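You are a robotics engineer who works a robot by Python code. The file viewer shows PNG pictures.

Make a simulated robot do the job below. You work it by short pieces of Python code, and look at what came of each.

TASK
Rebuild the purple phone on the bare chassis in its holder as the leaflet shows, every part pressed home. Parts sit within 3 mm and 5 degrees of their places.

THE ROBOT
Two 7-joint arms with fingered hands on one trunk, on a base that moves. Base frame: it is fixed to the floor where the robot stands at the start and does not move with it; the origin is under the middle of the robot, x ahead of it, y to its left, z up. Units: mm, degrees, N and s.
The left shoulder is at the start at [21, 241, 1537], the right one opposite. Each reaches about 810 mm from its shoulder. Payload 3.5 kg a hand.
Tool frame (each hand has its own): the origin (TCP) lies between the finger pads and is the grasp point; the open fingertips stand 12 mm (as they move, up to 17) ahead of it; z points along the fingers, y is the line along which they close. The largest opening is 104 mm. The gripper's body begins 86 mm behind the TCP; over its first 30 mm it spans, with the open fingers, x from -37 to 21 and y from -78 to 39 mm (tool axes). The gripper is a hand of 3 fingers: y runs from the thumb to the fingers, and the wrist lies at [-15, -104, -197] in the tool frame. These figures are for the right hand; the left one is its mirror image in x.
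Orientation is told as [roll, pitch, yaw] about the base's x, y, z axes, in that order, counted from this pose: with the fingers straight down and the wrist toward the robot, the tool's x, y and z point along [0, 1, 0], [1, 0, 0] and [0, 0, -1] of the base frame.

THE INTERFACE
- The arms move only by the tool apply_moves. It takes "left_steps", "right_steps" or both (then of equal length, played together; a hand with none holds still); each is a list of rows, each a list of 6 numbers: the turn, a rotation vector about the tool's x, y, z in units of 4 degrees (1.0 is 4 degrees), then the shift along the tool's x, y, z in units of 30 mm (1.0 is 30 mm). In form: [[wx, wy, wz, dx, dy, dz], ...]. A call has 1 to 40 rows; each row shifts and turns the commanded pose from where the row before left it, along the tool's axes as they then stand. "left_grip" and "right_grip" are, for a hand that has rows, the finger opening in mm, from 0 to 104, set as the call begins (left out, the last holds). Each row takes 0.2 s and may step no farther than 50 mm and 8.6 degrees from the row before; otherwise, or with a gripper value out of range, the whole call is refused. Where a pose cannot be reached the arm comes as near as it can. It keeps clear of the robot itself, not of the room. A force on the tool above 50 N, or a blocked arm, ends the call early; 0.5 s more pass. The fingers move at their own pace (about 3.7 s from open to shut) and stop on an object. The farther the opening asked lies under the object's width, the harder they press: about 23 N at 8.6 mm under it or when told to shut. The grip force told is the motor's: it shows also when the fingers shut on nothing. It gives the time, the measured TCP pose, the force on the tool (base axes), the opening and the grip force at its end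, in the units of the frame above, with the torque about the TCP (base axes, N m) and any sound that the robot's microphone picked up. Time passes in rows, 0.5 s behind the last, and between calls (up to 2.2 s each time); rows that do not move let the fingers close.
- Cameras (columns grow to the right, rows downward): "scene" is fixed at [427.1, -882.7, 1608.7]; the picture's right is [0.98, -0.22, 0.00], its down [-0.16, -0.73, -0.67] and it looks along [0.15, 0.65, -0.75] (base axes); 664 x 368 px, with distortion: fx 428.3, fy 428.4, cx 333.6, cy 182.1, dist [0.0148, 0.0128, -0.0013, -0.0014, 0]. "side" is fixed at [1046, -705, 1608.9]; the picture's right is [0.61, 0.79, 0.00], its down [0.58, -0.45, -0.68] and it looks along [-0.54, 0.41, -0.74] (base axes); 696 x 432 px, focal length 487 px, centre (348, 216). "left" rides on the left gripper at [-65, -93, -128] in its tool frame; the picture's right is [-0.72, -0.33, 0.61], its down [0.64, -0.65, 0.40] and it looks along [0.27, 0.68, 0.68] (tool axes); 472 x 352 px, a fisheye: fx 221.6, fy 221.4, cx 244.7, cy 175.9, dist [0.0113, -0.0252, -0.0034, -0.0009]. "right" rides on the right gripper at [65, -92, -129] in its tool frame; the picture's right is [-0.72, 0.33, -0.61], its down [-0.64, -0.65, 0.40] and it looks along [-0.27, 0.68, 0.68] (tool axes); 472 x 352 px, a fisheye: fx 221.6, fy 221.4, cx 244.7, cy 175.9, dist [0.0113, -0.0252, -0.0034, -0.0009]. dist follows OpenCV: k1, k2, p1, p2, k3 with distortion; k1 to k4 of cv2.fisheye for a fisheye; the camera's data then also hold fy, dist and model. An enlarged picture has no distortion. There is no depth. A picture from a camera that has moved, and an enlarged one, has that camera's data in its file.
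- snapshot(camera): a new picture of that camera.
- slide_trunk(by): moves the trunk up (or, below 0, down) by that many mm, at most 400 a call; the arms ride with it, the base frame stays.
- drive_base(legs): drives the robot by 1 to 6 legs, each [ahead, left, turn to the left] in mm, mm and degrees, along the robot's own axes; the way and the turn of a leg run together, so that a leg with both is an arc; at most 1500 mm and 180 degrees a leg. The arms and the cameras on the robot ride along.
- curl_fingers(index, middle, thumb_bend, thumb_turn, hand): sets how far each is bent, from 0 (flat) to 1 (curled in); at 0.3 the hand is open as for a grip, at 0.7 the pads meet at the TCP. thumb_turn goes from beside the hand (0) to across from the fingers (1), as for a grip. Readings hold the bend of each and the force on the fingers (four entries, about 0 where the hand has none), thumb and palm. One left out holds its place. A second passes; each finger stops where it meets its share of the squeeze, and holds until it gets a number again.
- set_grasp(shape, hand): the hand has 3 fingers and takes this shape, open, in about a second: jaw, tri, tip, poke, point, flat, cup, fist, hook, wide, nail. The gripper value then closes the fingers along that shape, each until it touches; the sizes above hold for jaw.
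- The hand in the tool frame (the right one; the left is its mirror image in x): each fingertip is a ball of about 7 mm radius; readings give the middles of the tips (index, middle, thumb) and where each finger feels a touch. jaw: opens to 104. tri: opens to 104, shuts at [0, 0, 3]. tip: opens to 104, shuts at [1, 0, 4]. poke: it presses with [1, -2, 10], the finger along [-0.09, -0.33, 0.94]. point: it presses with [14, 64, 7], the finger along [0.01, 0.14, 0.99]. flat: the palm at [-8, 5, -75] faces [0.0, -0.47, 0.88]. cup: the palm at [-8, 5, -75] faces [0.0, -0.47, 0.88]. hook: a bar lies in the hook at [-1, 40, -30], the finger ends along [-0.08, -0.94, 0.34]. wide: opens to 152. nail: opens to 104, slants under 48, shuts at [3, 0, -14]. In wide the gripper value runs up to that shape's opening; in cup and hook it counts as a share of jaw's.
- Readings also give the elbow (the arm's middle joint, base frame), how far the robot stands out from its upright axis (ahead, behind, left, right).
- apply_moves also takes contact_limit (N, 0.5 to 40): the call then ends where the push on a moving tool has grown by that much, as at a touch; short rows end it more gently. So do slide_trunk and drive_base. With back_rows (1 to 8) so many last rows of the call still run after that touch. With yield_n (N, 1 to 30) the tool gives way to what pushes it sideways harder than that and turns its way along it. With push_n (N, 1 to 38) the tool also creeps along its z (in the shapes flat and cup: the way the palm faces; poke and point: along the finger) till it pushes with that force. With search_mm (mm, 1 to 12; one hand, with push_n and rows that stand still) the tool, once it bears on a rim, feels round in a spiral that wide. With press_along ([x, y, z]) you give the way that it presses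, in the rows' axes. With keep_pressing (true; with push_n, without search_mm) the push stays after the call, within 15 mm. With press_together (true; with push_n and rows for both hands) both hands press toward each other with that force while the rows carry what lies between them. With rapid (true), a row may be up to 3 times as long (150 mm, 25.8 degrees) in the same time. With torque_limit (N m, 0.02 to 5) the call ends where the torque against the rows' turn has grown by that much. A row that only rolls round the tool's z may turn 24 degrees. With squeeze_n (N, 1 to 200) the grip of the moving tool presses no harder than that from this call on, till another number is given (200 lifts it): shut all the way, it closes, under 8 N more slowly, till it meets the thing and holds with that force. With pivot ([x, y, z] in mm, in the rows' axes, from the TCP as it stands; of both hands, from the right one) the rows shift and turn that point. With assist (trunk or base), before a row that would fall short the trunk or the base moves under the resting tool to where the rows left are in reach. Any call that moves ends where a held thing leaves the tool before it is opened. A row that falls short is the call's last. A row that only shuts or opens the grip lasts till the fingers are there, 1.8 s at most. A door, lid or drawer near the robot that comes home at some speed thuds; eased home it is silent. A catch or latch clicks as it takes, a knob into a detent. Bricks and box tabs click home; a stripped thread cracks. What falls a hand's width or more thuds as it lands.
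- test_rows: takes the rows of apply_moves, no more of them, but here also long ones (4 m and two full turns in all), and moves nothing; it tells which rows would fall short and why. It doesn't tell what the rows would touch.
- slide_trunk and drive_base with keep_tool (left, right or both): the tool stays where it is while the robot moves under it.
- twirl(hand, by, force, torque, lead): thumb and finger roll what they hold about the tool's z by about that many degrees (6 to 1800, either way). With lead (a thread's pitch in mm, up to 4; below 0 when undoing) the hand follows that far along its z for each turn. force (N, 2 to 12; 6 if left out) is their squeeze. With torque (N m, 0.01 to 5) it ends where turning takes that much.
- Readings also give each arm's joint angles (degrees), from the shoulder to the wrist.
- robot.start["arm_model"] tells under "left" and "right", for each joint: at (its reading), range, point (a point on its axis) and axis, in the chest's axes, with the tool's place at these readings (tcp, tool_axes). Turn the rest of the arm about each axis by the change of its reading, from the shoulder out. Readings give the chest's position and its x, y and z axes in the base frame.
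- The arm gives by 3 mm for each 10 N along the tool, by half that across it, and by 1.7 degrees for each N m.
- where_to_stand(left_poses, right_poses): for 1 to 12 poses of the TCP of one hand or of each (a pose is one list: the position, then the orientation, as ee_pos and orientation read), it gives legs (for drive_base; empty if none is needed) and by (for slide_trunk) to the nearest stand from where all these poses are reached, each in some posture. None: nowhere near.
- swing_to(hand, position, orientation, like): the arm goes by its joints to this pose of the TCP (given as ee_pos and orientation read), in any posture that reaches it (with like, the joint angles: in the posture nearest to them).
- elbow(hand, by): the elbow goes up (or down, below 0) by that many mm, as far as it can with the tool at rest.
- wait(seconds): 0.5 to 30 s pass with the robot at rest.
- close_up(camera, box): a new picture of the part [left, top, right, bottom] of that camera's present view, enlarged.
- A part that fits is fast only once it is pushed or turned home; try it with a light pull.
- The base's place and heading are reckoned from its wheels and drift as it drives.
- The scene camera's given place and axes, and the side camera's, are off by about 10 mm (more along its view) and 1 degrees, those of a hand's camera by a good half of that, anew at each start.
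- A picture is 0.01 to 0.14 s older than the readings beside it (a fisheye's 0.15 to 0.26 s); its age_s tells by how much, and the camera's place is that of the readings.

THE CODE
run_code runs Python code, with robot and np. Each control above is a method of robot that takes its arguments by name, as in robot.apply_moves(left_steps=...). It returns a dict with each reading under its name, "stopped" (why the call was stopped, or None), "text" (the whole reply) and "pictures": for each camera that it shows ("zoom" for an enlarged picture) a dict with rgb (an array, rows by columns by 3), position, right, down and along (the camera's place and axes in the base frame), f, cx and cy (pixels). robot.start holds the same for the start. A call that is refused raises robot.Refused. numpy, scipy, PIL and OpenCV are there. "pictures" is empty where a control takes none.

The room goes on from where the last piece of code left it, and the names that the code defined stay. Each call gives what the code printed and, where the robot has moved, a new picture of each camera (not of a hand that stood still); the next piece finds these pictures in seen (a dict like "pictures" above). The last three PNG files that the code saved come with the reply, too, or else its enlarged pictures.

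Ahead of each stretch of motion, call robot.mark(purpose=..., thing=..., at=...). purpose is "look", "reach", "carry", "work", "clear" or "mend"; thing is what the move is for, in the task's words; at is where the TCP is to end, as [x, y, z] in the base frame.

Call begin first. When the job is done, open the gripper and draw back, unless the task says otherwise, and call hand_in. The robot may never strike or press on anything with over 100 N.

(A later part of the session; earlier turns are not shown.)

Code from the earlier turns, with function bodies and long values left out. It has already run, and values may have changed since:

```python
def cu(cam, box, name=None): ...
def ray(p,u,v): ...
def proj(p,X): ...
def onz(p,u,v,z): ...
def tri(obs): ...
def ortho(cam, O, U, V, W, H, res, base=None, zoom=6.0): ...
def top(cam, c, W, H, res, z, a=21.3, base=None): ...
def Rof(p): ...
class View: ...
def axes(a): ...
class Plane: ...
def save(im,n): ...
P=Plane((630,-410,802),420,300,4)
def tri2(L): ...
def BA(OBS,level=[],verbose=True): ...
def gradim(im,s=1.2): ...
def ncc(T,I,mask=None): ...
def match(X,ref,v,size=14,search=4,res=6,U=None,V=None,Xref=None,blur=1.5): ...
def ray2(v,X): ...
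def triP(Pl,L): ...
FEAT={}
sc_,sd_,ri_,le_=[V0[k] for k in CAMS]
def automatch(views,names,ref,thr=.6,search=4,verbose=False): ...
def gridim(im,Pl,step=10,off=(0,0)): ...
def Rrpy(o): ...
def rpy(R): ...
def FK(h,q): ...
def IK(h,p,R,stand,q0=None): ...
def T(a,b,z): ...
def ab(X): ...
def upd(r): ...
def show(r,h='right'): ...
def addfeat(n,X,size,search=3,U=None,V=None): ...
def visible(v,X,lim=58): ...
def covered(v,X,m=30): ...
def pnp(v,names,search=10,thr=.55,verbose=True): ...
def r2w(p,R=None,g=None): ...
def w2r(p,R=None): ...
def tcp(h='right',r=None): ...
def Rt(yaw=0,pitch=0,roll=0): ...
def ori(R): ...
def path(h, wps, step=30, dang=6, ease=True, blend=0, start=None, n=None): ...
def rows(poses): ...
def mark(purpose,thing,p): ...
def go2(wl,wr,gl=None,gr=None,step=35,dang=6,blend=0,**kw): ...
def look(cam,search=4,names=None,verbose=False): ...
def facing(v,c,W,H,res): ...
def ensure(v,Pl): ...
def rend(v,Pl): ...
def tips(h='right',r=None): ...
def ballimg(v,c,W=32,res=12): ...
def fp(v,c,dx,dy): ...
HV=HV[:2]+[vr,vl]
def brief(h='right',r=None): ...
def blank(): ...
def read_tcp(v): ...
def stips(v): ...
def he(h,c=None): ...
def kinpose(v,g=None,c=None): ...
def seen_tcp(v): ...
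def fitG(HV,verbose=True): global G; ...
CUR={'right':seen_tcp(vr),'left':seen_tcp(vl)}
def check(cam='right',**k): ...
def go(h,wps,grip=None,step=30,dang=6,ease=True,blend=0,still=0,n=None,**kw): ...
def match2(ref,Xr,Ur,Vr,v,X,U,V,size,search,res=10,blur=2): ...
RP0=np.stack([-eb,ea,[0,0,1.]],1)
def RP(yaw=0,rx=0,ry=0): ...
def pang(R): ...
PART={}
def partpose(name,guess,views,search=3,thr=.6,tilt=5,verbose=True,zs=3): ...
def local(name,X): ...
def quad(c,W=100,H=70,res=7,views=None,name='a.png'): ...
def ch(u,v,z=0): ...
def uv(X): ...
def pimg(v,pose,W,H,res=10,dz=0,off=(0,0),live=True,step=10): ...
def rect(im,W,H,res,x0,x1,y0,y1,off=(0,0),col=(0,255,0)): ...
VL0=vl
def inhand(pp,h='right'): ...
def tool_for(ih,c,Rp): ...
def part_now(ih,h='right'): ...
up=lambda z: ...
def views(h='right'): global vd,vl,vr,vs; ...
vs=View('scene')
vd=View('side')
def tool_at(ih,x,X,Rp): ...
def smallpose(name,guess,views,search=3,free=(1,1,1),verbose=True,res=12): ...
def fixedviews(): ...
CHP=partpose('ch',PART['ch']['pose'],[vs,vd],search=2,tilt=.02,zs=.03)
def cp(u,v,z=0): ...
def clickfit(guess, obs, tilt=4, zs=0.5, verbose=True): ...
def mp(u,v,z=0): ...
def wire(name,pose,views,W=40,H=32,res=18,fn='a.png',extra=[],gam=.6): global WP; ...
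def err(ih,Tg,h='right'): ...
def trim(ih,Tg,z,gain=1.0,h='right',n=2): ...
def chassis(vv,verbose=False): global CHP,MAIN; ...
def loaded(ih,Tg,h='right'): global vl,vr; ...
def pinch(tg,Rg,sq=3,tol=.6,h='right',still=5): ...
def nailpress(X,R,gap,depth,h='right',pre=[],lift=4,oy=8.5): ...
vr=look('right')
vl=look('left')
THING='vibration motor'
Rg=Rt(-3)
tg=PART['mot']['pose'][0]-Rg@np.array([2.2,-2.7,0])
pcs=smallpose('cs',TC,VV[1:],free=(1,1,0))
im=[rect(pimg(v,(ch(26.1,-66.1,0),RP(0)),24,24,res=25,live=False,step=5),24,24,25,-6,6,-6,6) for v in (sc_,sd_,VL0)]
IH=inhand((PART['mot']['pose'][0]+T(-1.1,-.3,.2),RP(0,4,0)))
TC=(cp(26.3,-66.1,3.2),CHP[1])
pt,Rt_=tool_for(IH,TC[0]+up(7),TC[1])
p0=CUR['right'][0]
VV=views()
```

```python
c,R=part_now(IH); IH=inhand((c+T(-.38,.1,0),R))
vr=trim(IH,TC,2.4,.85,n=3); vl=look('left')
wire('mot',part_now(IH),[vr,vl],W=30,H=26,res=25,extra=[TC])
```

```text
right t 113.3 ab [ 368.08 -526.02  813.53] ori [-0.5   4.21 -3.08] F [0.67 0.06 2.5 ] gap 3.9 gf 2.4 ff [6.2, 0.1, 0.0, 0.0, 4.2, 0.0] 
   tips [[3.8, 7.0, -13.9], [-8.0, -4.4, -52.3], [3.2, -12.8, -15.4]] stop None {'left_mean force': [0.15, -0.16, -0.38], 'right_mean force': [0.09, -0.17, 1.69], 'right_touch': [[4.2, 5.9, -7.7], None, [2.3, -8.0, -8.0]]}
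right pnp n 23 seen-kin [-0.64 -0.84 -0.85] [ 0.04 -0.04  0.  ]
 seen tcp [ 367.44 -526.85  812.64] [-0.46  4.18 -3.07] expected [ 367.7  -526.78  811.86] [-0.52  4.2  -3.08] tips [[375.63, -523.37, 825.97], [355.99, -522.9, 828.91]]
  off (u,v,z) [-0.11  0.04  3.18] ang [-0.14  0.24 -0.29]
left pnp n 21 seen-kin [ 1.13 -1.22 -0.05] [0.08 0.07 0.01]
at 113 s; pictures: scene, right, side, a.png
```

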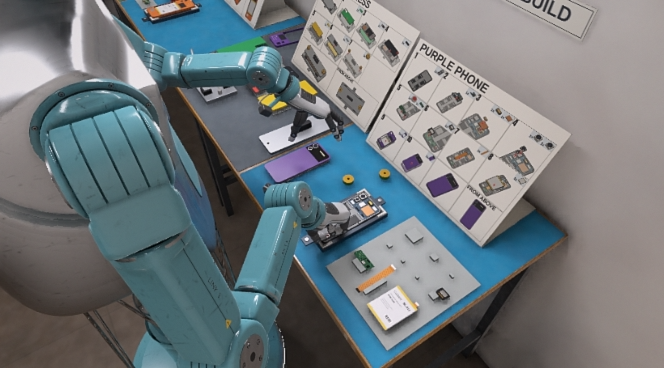

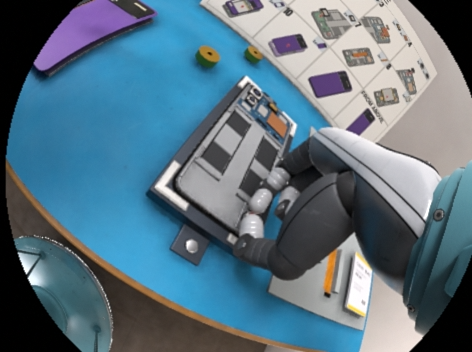

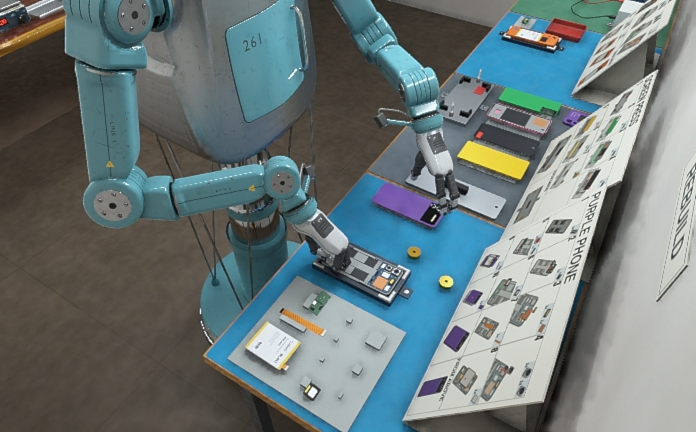

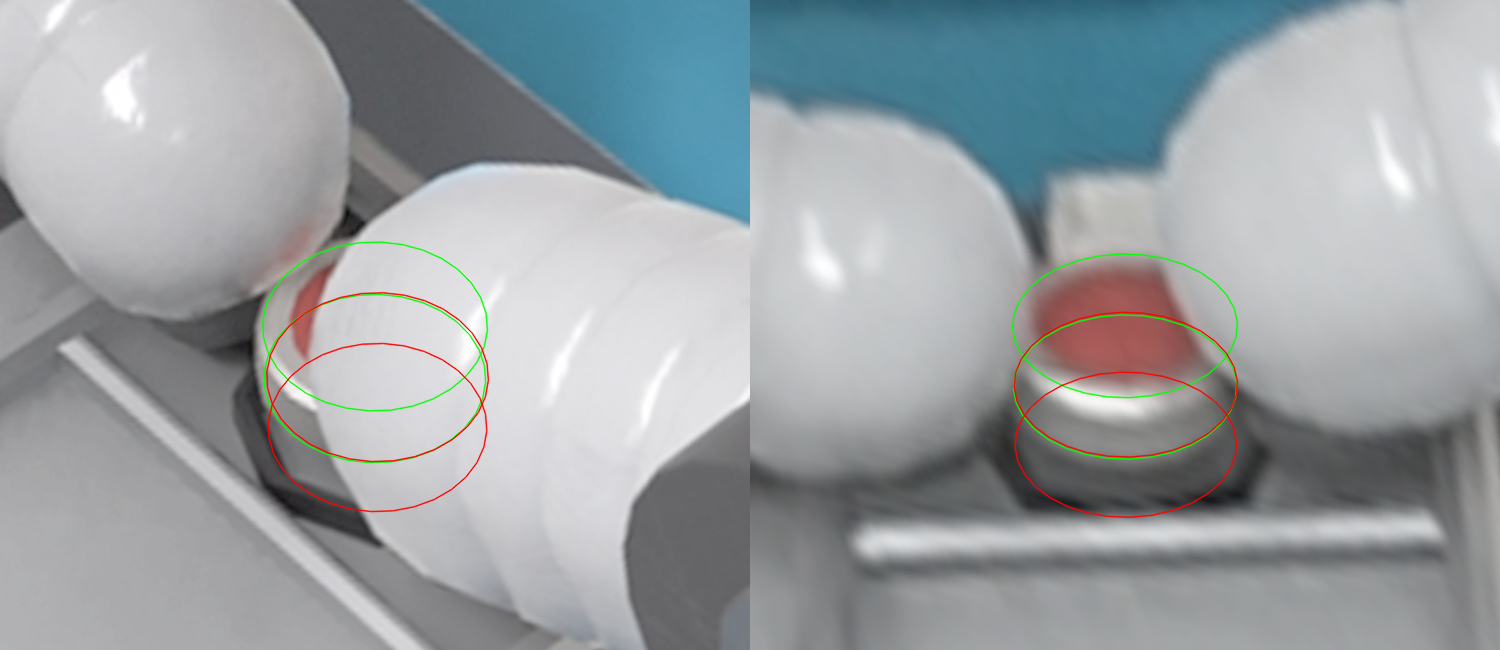

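```python
r=go('right',[],grip=16,still=2)
vr=check(); vl=look('left')
pc=smallpose('mot',(TC[0]+up(1.5),TC[1]),[vr,vl],free=(1,1,0)); print(RP0.T@(pc[0]-TC[0]))
wire('mot',pc,[vr,vl],W=30,H=26,res=25,extra=[TC])
```

```text
right t 114.8 ab [ 367.37 -525.64  812.03] ori [-0.5   4.31 -3.08] F [-0.65  0.25 -0.2 ] gap 18.2 gf 0.1 ff [0.0, 0.1, 0.0, 0.0, 0.0, 0.0] 
   tips [[3.0, 15.7, -13.4], [-7.6, -3.5, -48.4], [3.3, -17.0, -15.4]] stop None {'left_mean force': [-0.01, -0.01, -0.01], 'right_mean force': [-0.2, 0.01, 0.84]}
right pnp n 23 seen-kin [-0.11 -1.13 -0.47] [ 0.02 -0.08  0.03]
 seen tcp [ 367.29 -526.77  811.52] [-0.48  4.23 -3.05] expected [ 367.44 -526.85  812.64] [-0.46  4.18 -3.07] tips [[384.08, -524.55, 823.7], [351.68, -522.51, 828.11]]
left pnp n 21 seen-kin [ 1.05 -1.19 -0.02] [0.08 0.07 0.  ]
  right 0.42  left 0.85 -> mot ab [ 365.09 -525.06  820.4 ] uv [ 26.55 -65.52   4.86] angles [-0.92 -0.53 -0.11] score 0.86
[0.54 0.23 1.55]
at 115 s; pictures: scene, right, side, a.png
```

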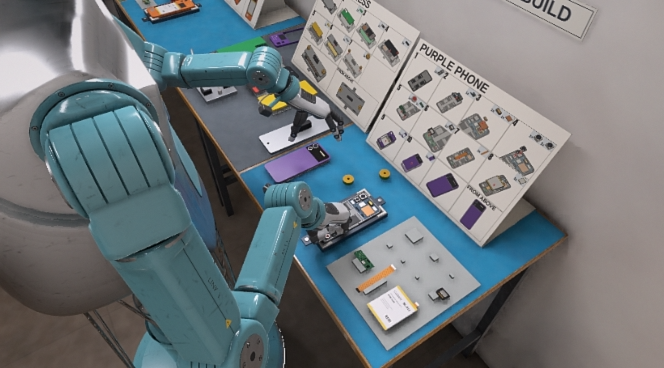

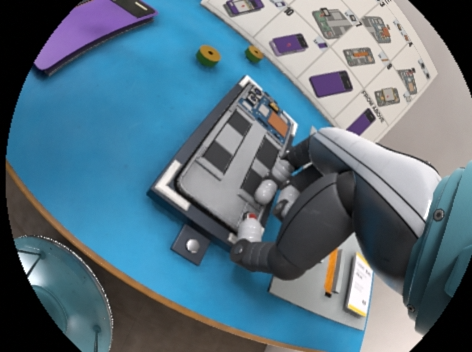

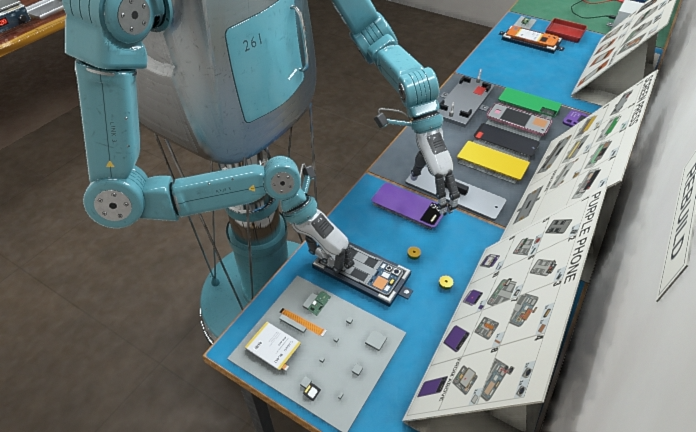

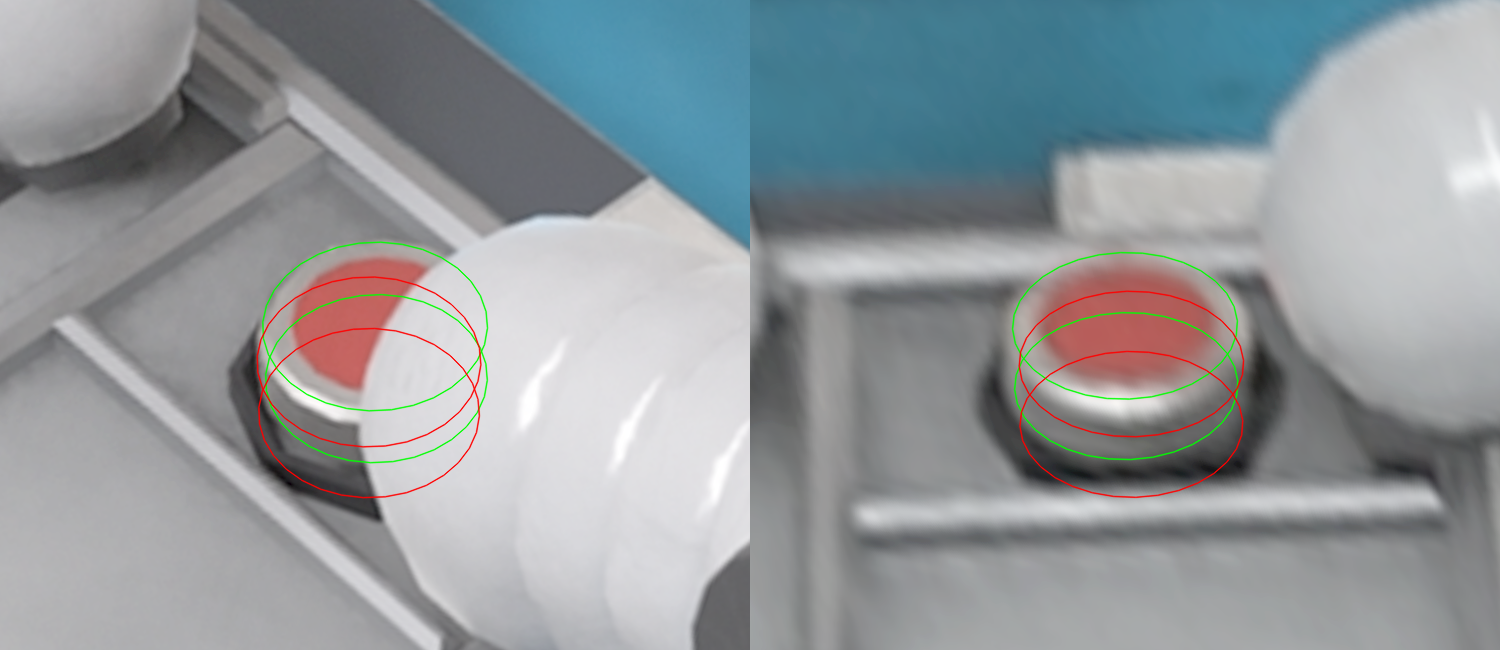

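```python
p0=CUR['right'][0]
r=nailpress(pc[0]+T(0,.2,0),Rt(-3,3),29,5,pre=[(p0+up(8),None)])
vr=look('right'); vl=look('left')
wire('mot',TC,[vr,vl],W=30,H=26,res=25)
# the sub-board: plane from the stored pictures
def oldtri(a,b,c=None):
    L=[(v.pose()[1],v.pose()[0]@(v.R0.T@((P.pt(*q)-v.o0)/np.linalg.norm(P.pt(*q)-v.o0))),1) for v,q in [(sc_,a),(sd_,b),(ri_,c)] if q]
    return tri2(L)
for n,a,b,c in [('sub far-left',(716,678),(813,680),(759,693)),('sub far-right',(922,681),(1014,681),(963,693)),('sub near-right',(909,756),(999,777),(978,755)),('riser NL',(764,806),(858,826),(827,812)),('riser NR',(900,808),(991,828),(964,813)),('spk FL',(1390,337),(1474,340),(1432,341)),('spk FR',(1483,339),(1566,342),(1533,343)),('spk goldL',(1409,397),(1489,420),(1480,386)),('spk goldR',(1462,398),(1541,421),(1535,387)),('spk silver',(1438,365),(1518,377),(1495,362)),('sriser NL',(1368,471),(1450,485),(1428,471)),('sriser NR',(1431,472),(1512,486),(1492,472))]:
    print(n,ab(oldtri(a,b,c)))
```

```text
right t 116.4 ab [ 340.87 -527.61  817.73] ori [-0.    2.91 -2.98] F [ 0.17  0.15 -0.1 ] gap 29.0 gf 0.1 ff [0.0, 0.1, 0.0, 0.1, 0.0, 0.0] 
   tips [[2.1, 22.1, -13.0], [-8.6, -2.5, -47.7], [2.3, -22.9, -14.9]] stop None {}
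right t 117.6 ab [ 342.89 -526.77  813.23] ori [-0.1   2.71 -2.88] F [-0.86 -1.38  4.2 ] gap 29.1 gf 0.0 ff [4.5, 0.1, 0.0, 0.1, 0.1, 0.0] 
   tips [[1.9, 21.0, -14.0], [-8.6, -2.5, -47.7], [2.3, -22.9, -14.9]] stop None {'right_touch': [[4.6, 21.5, -6.9], None, None], 'heard': 'snap'}
right pnp n 24 seen-kin [ 0.15 -0.14  0.04] [ 0.05 -0.2  -0.18]
left pnp n 21 seen-kin [ 1.16 -1.21 -0.04] [0.08 0.06 0.01]
sub far-left [ 413.2  -586.66  803.38]
sub far-right [ 413.42 -637.97  803.4 ]
sub near-right [ 391.9  -637.86  810.41]
riser NL [ 378.98 -601.44  809.01]
riser NR [ 378.89 -635.28  809.23]
spk FL [ 500.87 -754.77  805.03]
spk FR [ 500.2  -778.67  805.99]
spk goldL [ 482.67 -761.23  811.58]
spk goldR [ 482.46 -774.48  811.83]
spk silver [ 492.38 -767.53  808.35]
sriser NL [ 465.25 -750.61  808.6 ]
sriser NR [ 465.11 -766.36  808.76]
at 118 s; pictures: scene, right, side, a.png
```

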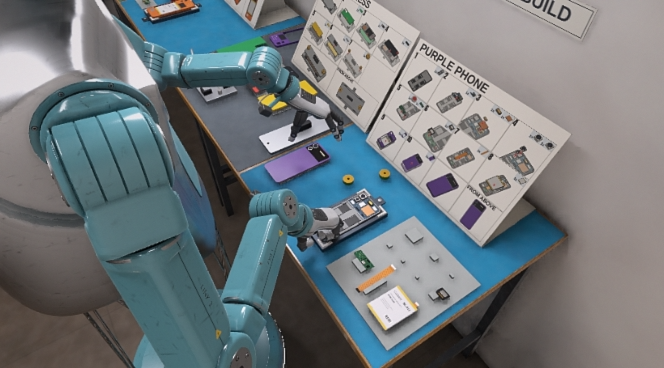

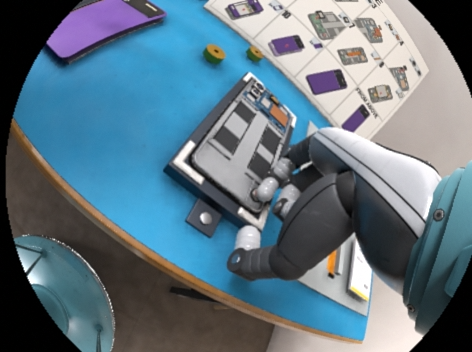

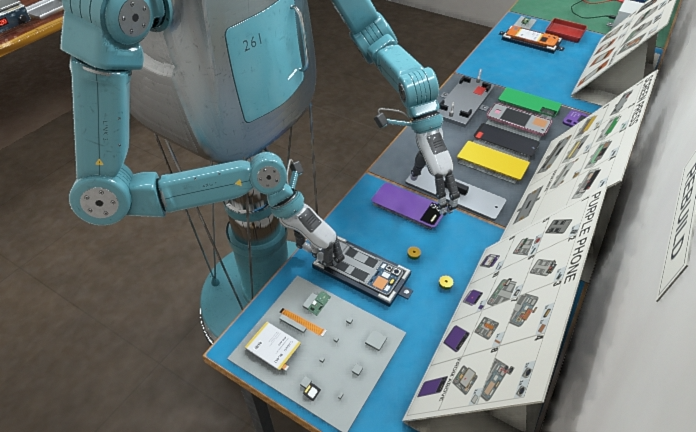

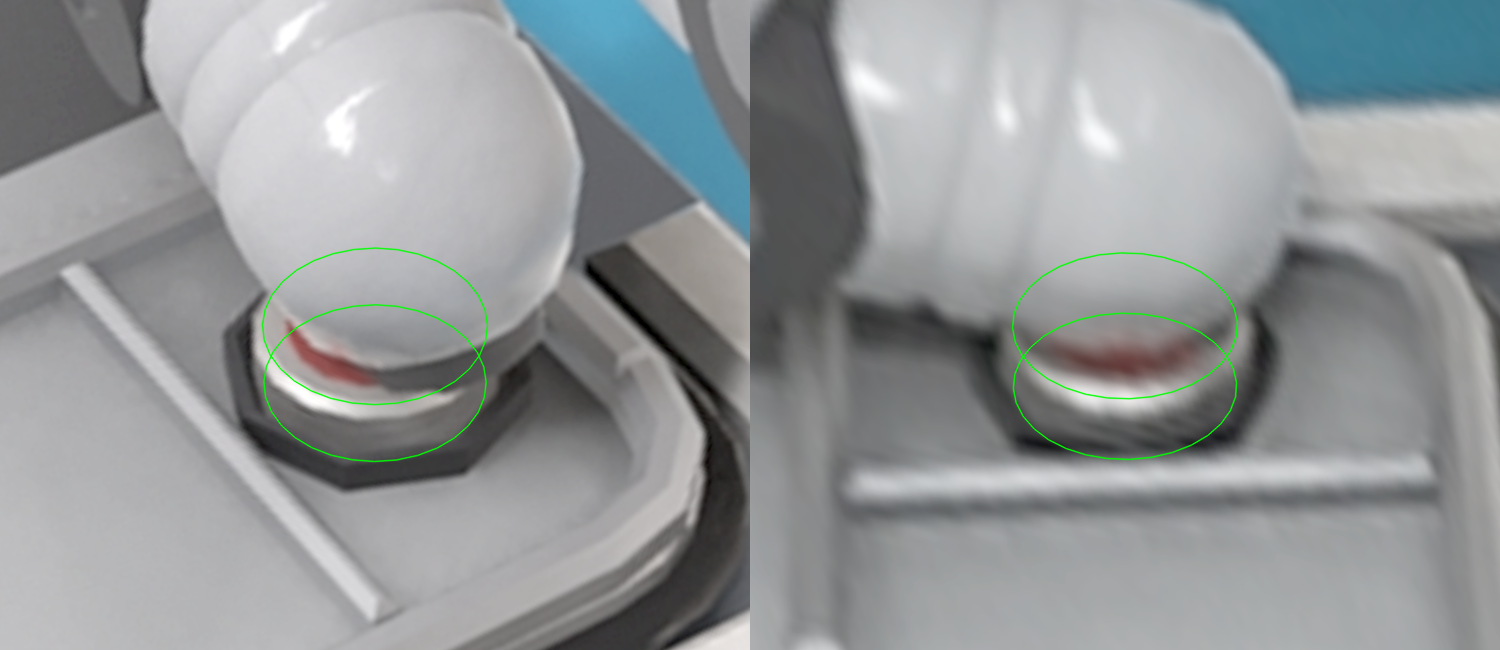

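```python
SUB0=(T(402.55,-612.3,806.85),RP(.2,-18.3,0))
def refine(pose,pts,views=(sd_,)):
    c,R=pose; XX=[]
    for x,s in pts:
        X=c+R@np.array(x,float)
        for it in range(2):
            L=[ray2(sc_,X)]
            for v in views:
                Y,q=match(X,sc_,v,size=s,search=1.5,U=R[:,0],V=-R[:,1],res=10); L.append(ray2(v,Y))
            X=tri2(L)
        XX.append(R.T@(X-c)); print(x,XX[-1],round(float(q),2))
    return np.array(XX)
SPTS=[((-16,1,0),9),((-16,8,0),6),((-8,-6,0),8),((20,7,0),7),((15,0,0),5),((-21,-4,0),5)]
XX=refine(SUB0,SPTS,(sd_,HV[0]))
save(np.vstack([np.hstack([rect(pimg(v,SUB0,62,36,res=13,live=False,step=5),62,36,13,-25.6,25.6,-11.3,11.3) for v in vv]) for vv in((sc_,sd_),(HV[0],ri_))]),'a.png')
save(np.hstack([rend(vl,facing(vl,T(398,-612,806),70,50,11)),rend(vl,facing(vl,T(398,-665,806),110,50*110/70,7))[:550]]),'b.png')
```

```text
(-16, 1, 0) [-15.74   0.82   0.24] 0.68
(-16, 8, 0) [-15.8    7.84   0.18] 0.78
(-8, -6, 0) [-7.7  -6.22  0.28] 0.73
(20, 7, 0) [20.02  6.89  0.21] 0.73
(15, 0, 0) [15.67 -1.1   0.6 ] 0.39
(-21, -4, 0) [-20.8   -4.19   0.29] 0.76
at 118 s; pictures: a.png, b.png
```

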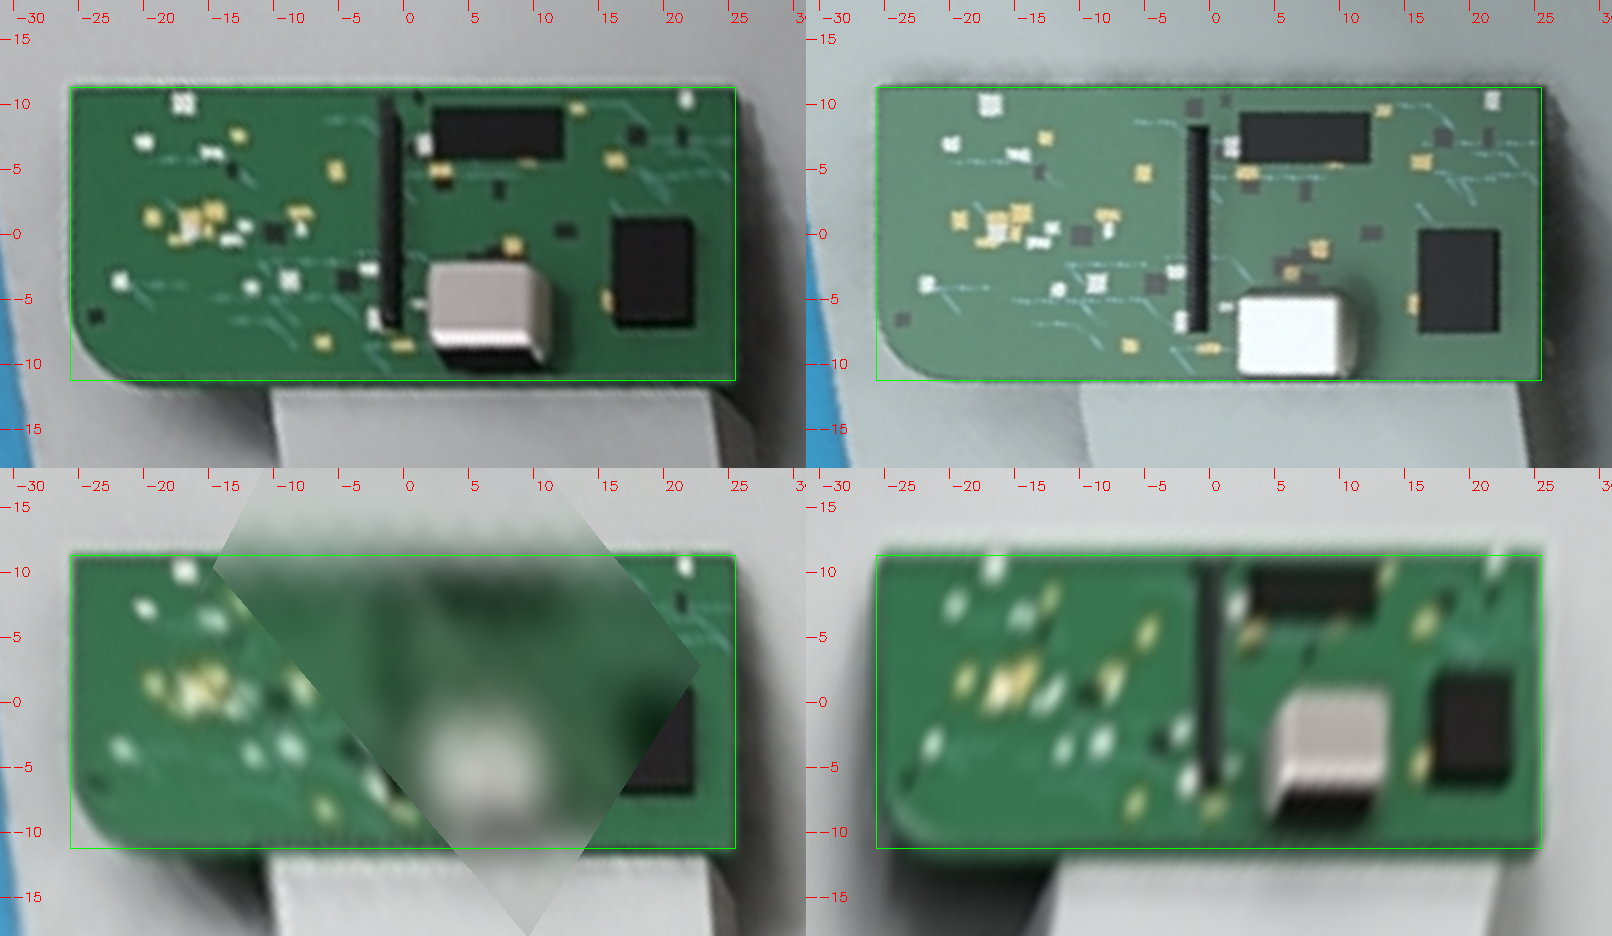

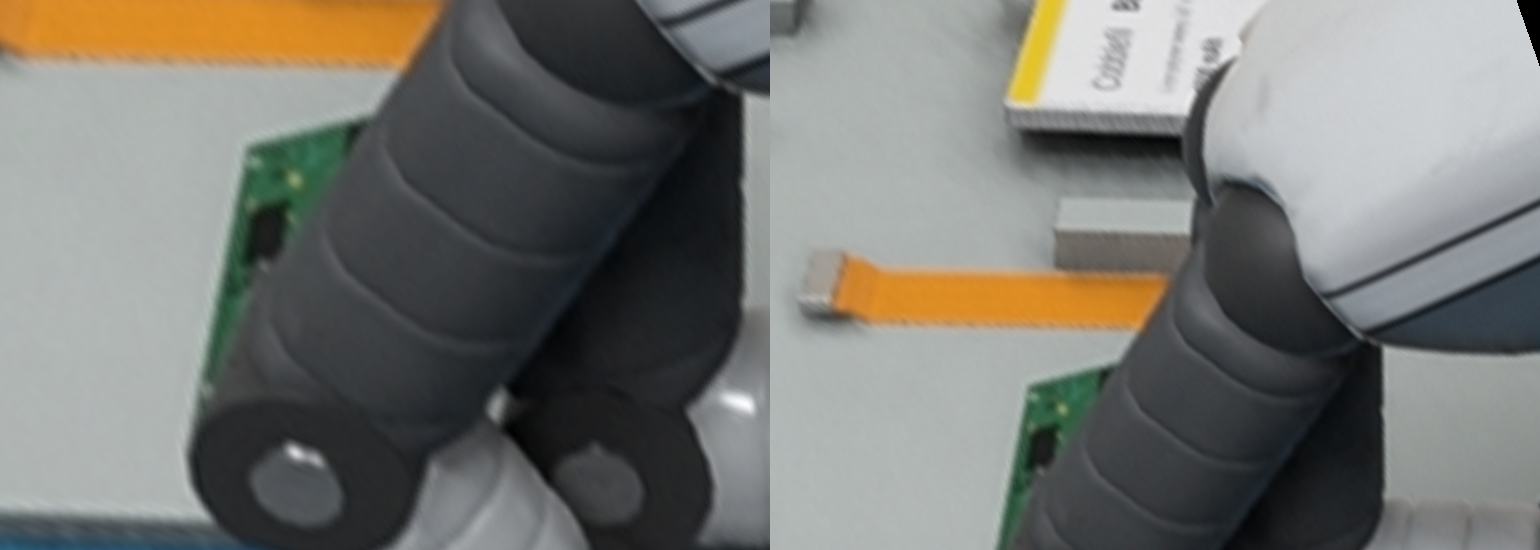

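```python
SUB0=(SUB0[0]+SUB0[1]@np.array([.2,-.1,.2]),SUB0[1])
PART['sub']={'pose':SUB0,'dim':(50.9,22.7,1.1),'pts':[(np.array(x,float),s) for x,s in [((-16,1,0),9),((-16,8,0),6),((-9,-6,0),8),((20,7,0),7),((-21,-4,0),5),((-6.5,3.5,0),6),((11,0,0),5)]]}
THING='sub-board'
Rg=Rt(0); tg=T(386.5+17.7,-611.5-2.3,803.8)
mark('reach',THING,tg)
p0=CUR['right'][0]
r=go('right',[(p0+up(17),None),(tg+T(-6,10,21),Rg),(tg+up(5),Rg)],step=22,blend=10,still=2)
VV=views(); chassis([vs,vd,vl])
pm=smallpose('mot',TC,VV[1:],free=(1,1,0)); print(CHP[1].T@(pm[0]-CHP[0]))
pp=partpose('sub',SUB0,VV)
quad(SUB0[0]+T(-5,0,3),W=80,H=56,res=9)
```

```text
right t 119.9 ab [ 404.44 -614.88  809.22] ori [ 0.1   0.01 -0.18] F [ 0.95 -0.59  0.1 ] gap 29.0 gf 0.1 ff [0.1, 0.0, 0.1, 0.0, 0.0, 0.0] 
   tips [[1.9, 21.0, -14.0], [-8.6, -2.5, -47.7], [2.3, -22.9, -14.9]] stop None {'left_mean force': [0.29, -0.03, 0.57], 'right_mean force': [-0.23, 0.17, 0.34]}
right pnp n 19 seen-kin [-0.04 -0.36  0.04] [ 0.01 -0.13 -0.08]
 seen tcp [ 404.4  -615.21  809.22] [ 0.11 -0.12 -0.25] expected [ 404.2 -613.8  808.8] [ 0.  0. -0.] tips [[425.38, -613.43, 823.27], [381.48, -612.83, 824.07]]
left pnp n 21 seen-kin [ 1.21 -1.24 -0.08] [0.08 0.08 0.  ]
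chassis [-0.04  0.35  0.07] [-0.02 -0.01  0.06]
  left 0.69  scene 0.3  side 0.97 -> mot ab [ 364.92 -524.85  819.02] uv [ 26.34 -65.68   3.47] angles [ 0.45 -0.03 -0.11] score 0.84
[ 26.31 -66.07   3.38]
sub at [ 402.49 -612.53  807.26] angles [-18.7    0.08   0.35] [(0, 'ri', 0.94, 0.03), (0, 'le', 0.89, 0.02), (1, 'ri', 0.96, 0.05), (1, 'le', 0.87, 0.08), (2, 'ri', 0.93, 0.06), (2, 'le', 0.86, 0.04), (3, 'ri', 0.93, 0.11), (3, 'sc', 0.94, 0.05), (3, 'si', 0.99, 0.1), (4, 'ri', 0.95, 0.07), (4, 'le', 0.88, 0.01), (5, 'ri', 0.93, 0.04), (5, 'le', 0.85, 0.05), (6, 'le', 0.64, 0.17), (6, 'sc', 0.97, 0.06), (6, 'si', 0.98, 0.1)]
at 120 s; pictures: scene, right, side, a.png
```

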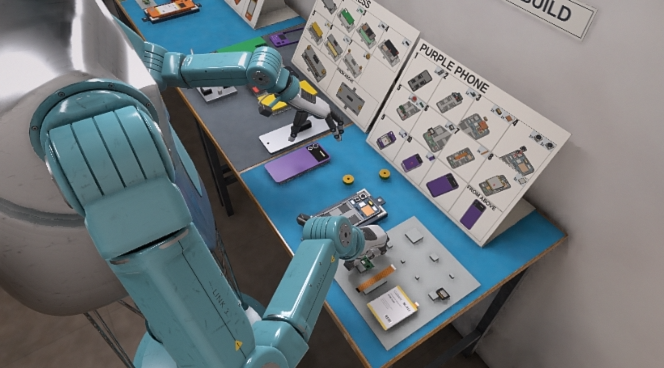

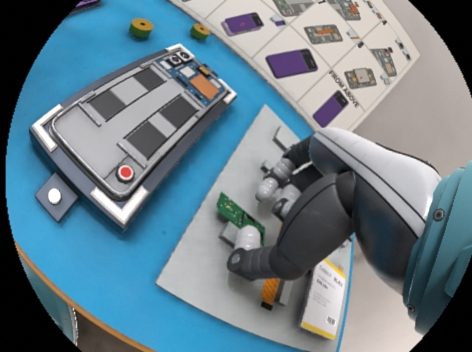

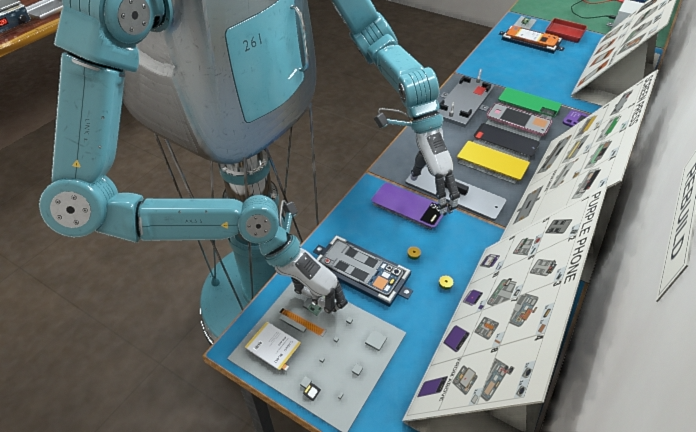

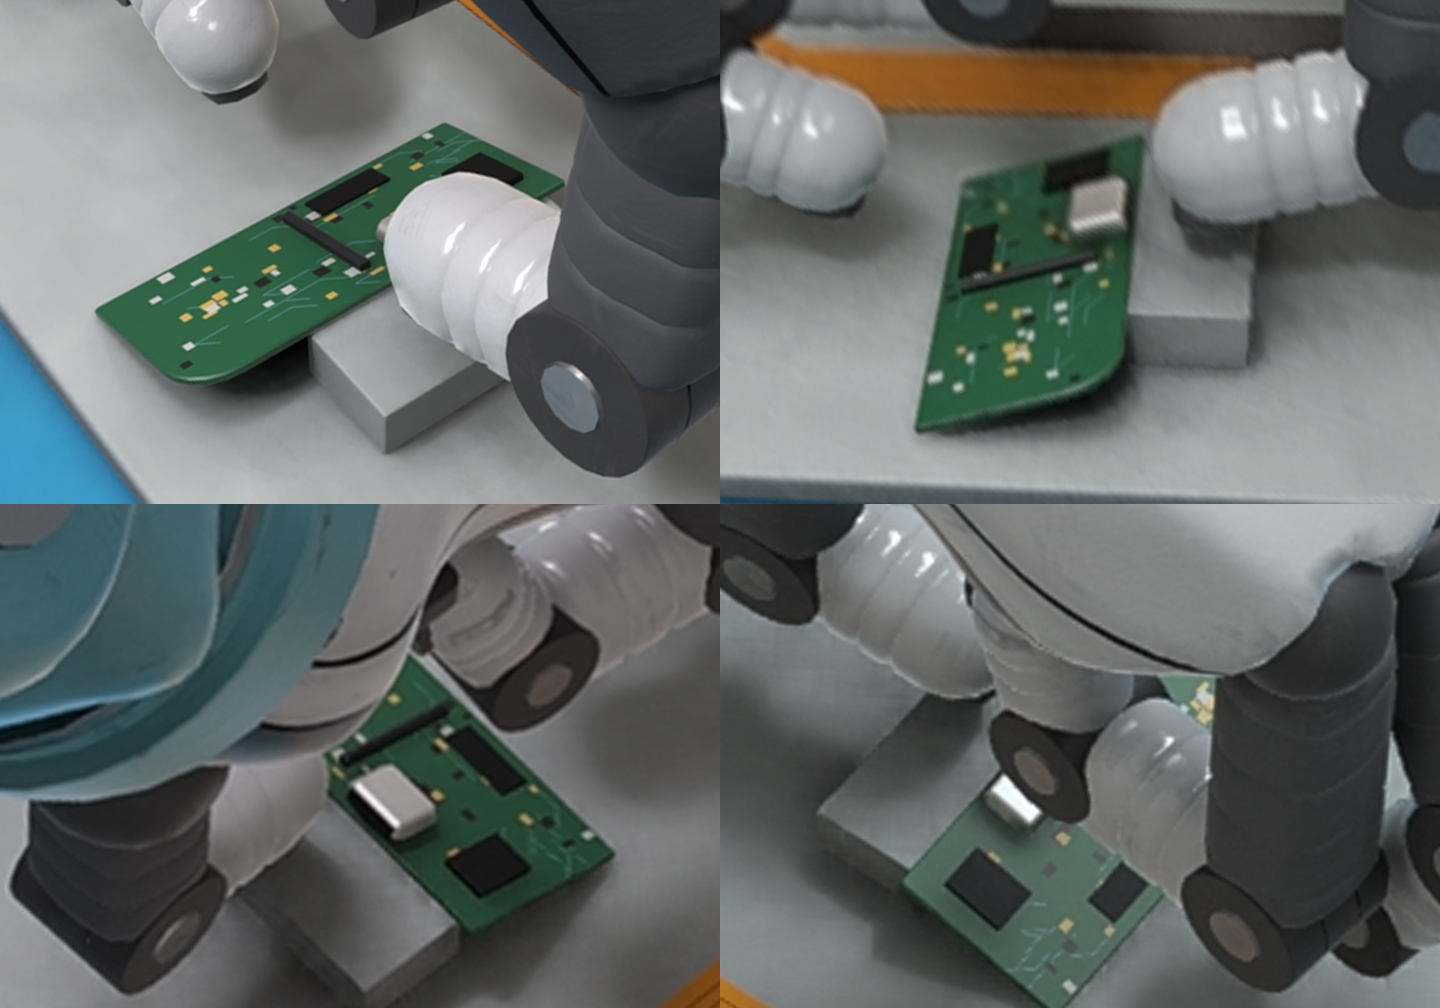

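```python
PART['sub']['ref']={'right':vr,'left':vl}
mark('work',THING,tg+T(8,0,0))
r=go('right',[(tg+T(1.5,0,-.4),Rg)],n=3,still=1)
if r['right_finger forces'][4]<.3: r=go('right',[(CUR['right'][0]-up(.8),Rg)],n=1,still=1)
r=go('right',[(CUR['right'][0]+T(6.5,0,0),Rg)],n=4,still=2)
VV=views()
pp=partpose('sub',(T(404.5,-612.5,803.1),RP(.3)),VV,search=4)
quad(SUB0[0]+T(-5,0,3),W=80,H=56,res=9)
```

```text
right t 120.8 ab [ 405.03 -611.89  804.02] ori [ 0.1  -0.19  0.32] F [0.15 0.37 0.1 ] gap 29.0 gf 0.0 ff [0.0, 0.1, 0.1, 0.0, 0.1, 0.0] 
   tips [[1.9, 21.0, -14.0], [-8.6, -2.5, -47.7], [2.3, -22.9, -14.9]] stop None {}
right t 121.3 ab [ 405.16 -611.84  803.72] ori [ 0.1  -0.09  0.22] F [-0.92 -0.71  1.8 ] gap 29.0 gf 0.1 ff [0.0, 0.0, 0.1, 0.0, 1.3, 0.1] 
   tips [[1.9, 21.0, -14.0], [-8.6, -2.5, -47.7], [2.3, -22.9, -14.9]] stop None {'right_touch': [None, None, [0.8, -22.2, -6.1]]}
right t 122.6 ab [ 411.82 -613.17  804.12] ori [0.1  0.01 0.22] F [-1.28 -0.25  3.2 ] gap 28.4 gf 0.1 ff [0.0, 0.0, 0.0, 0.0, 3.2, 0.0] 
   tips [[1.9, 21.0, -14.0], [-8.6, -2.5, -47.7], [2.3, -21.5, -14.8]] stop None {'left_mean force': [-0.14, 0.17, -0.45], 'right_mean force': [-0.75, -0.59, 2.39], 'right_touch': [None, None, [0.0, -21.7, -7.4]]}
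right pnp n 19 seen-kin [ 0.21 -0.06 -0.85] [ 0.05 -0.09  0.04]
 seen tcp [ 412.06 -613.23  803.22] [ 0.15 -0.08  0.26] expected [ 412.2 -613.8  802.6] [ 0.  0. -0.] tips [[433.04, -611.27, 817.25], [390.53, -611.07, 817.99]]
left pnp n 21 seen-kin [ 1.16 -1.29 -0.08] [0.08 0.07 0.  ]
sub at [ 403.98 -612.34  803.42] angles [ 0.5  -0.02 -0.12] [(0, 'ri', 0.99, 0.04), (0, 'le', 0.94, 0.01), (1, 'ri', 0.99, 0.04), (1, 'le', 0.95, 0.03), (2, 'ri', 0.83, 0.03), (2, 'le', 0.93, 0.01), (3, 'ri', 0.98, 0.06), (3, 'le', 0.93, 0.03), (3, 'sc', 0.94, 0.11), (3, 'si', 0.89, 0.05), (4, 'ri', 0.99, 0.04), (4, 'le', 0.92, 0.04), (5, 'ri', 0.99, 0.03), (5, 'le', 0.93, 0.04), (6, 'le', 0.91, 0.04), (6, 'sc', 0.86, 0.12), (6, 'si', 0.97, 0.06)]
at 123 s; pictures: scene, right, side, a.png
```

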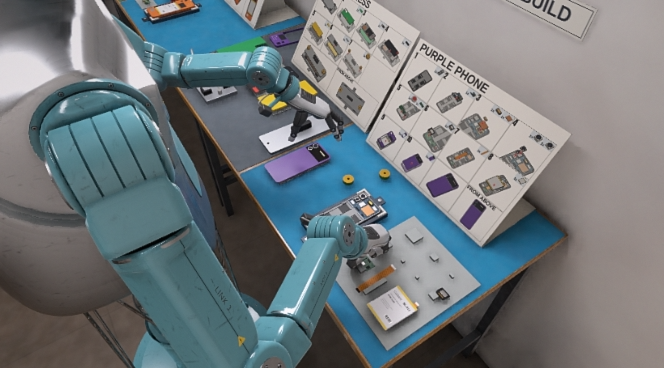

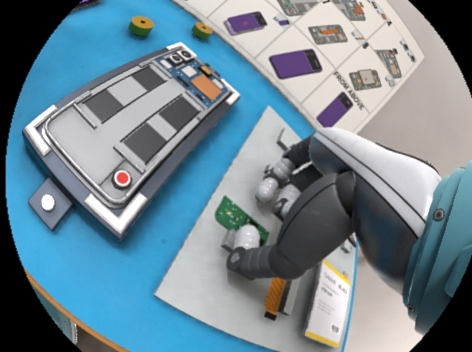

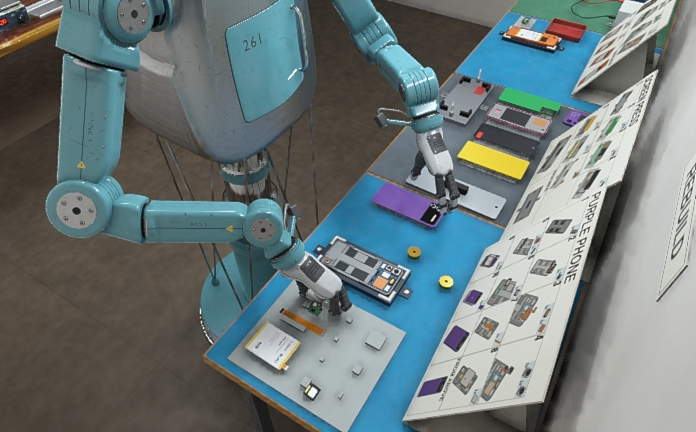

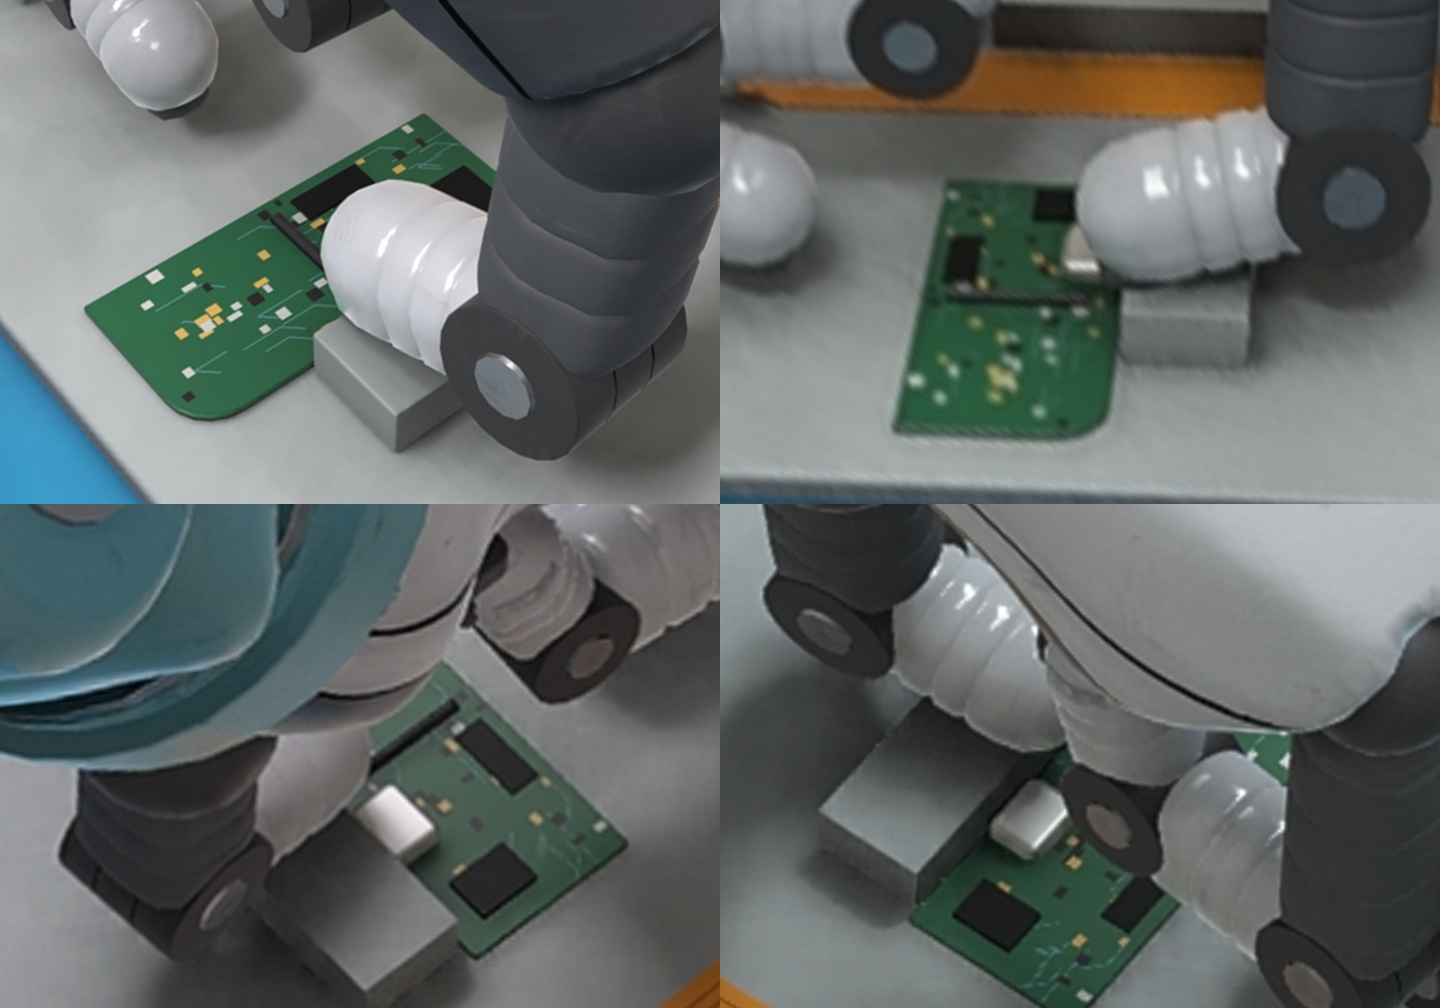

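```python
Pq=facing(vr,SUB0[0]+T(-5,0,3),80,56,9); Pq2=facing(vl,SUB0[0]+T(-5,0,3),80,56,9)
print('riser corner',ab(tri2([ray2(vr,Pq.pt(397,413)),ray2(vl,Pq2.pt(1249-720,316))])))
Rg=Rt(-2,-.7); tg=T(405.2,-592.7-2.3-.6,796.2)
mark('reach',THING,tg)
p0=CUR['right'][0]
r=go('right',[(p0+up(4),None),(tg+up(10),Rg),(tg+up(1.5),Rg)],step=8,blend=3,still=2,grip=28)
VV=views()
quad(T(400,-598,805),W=70,H=50,res=10)
```

```text
riser corner [ 378.43 -601.72  809.68]
right t 124.7 ab [ 404.63 -594.54  796.72] ori [-0.4  -0.79 -1.68] F [-1.01  0.72  0.5 ] gap 28.3 gf 0.1 ff [1.0, 0.0, 0.0, 0.1, 0.4, 0.0] 
   tips [[1.9, 21.0, -14.0], [-8.6, -2.5, -47.7], [2.3, -21.5, -14.8]] stop None {'left_mean force': [-0.1, 0.21, -0.14], 'right_mean force': [0.24, -0.2, 1.28], 'right_touch': [[5.6, 17.0, -6.4], None, None]}
right pnp n 20 seen-kin [ 0.22 -0.67 -0.06] [-0.01 -0.08 -0.24]
 seen tcp [ 404.77 -595.13  796.64] [-0.42 -0.87 -1.92] expected [ 405.2 -595.6  797.7] [-0.  -0.7 -2. ] tips [[425.62, -593.83, 810.95], [383.15, -592.0, 811.1]]
left pnp n 21 seen-kin [ 1.14 -1.28 -0.07] [0.08 0.08 0.  ]
at 125 s; pictures: scene, right, side, a.png
```

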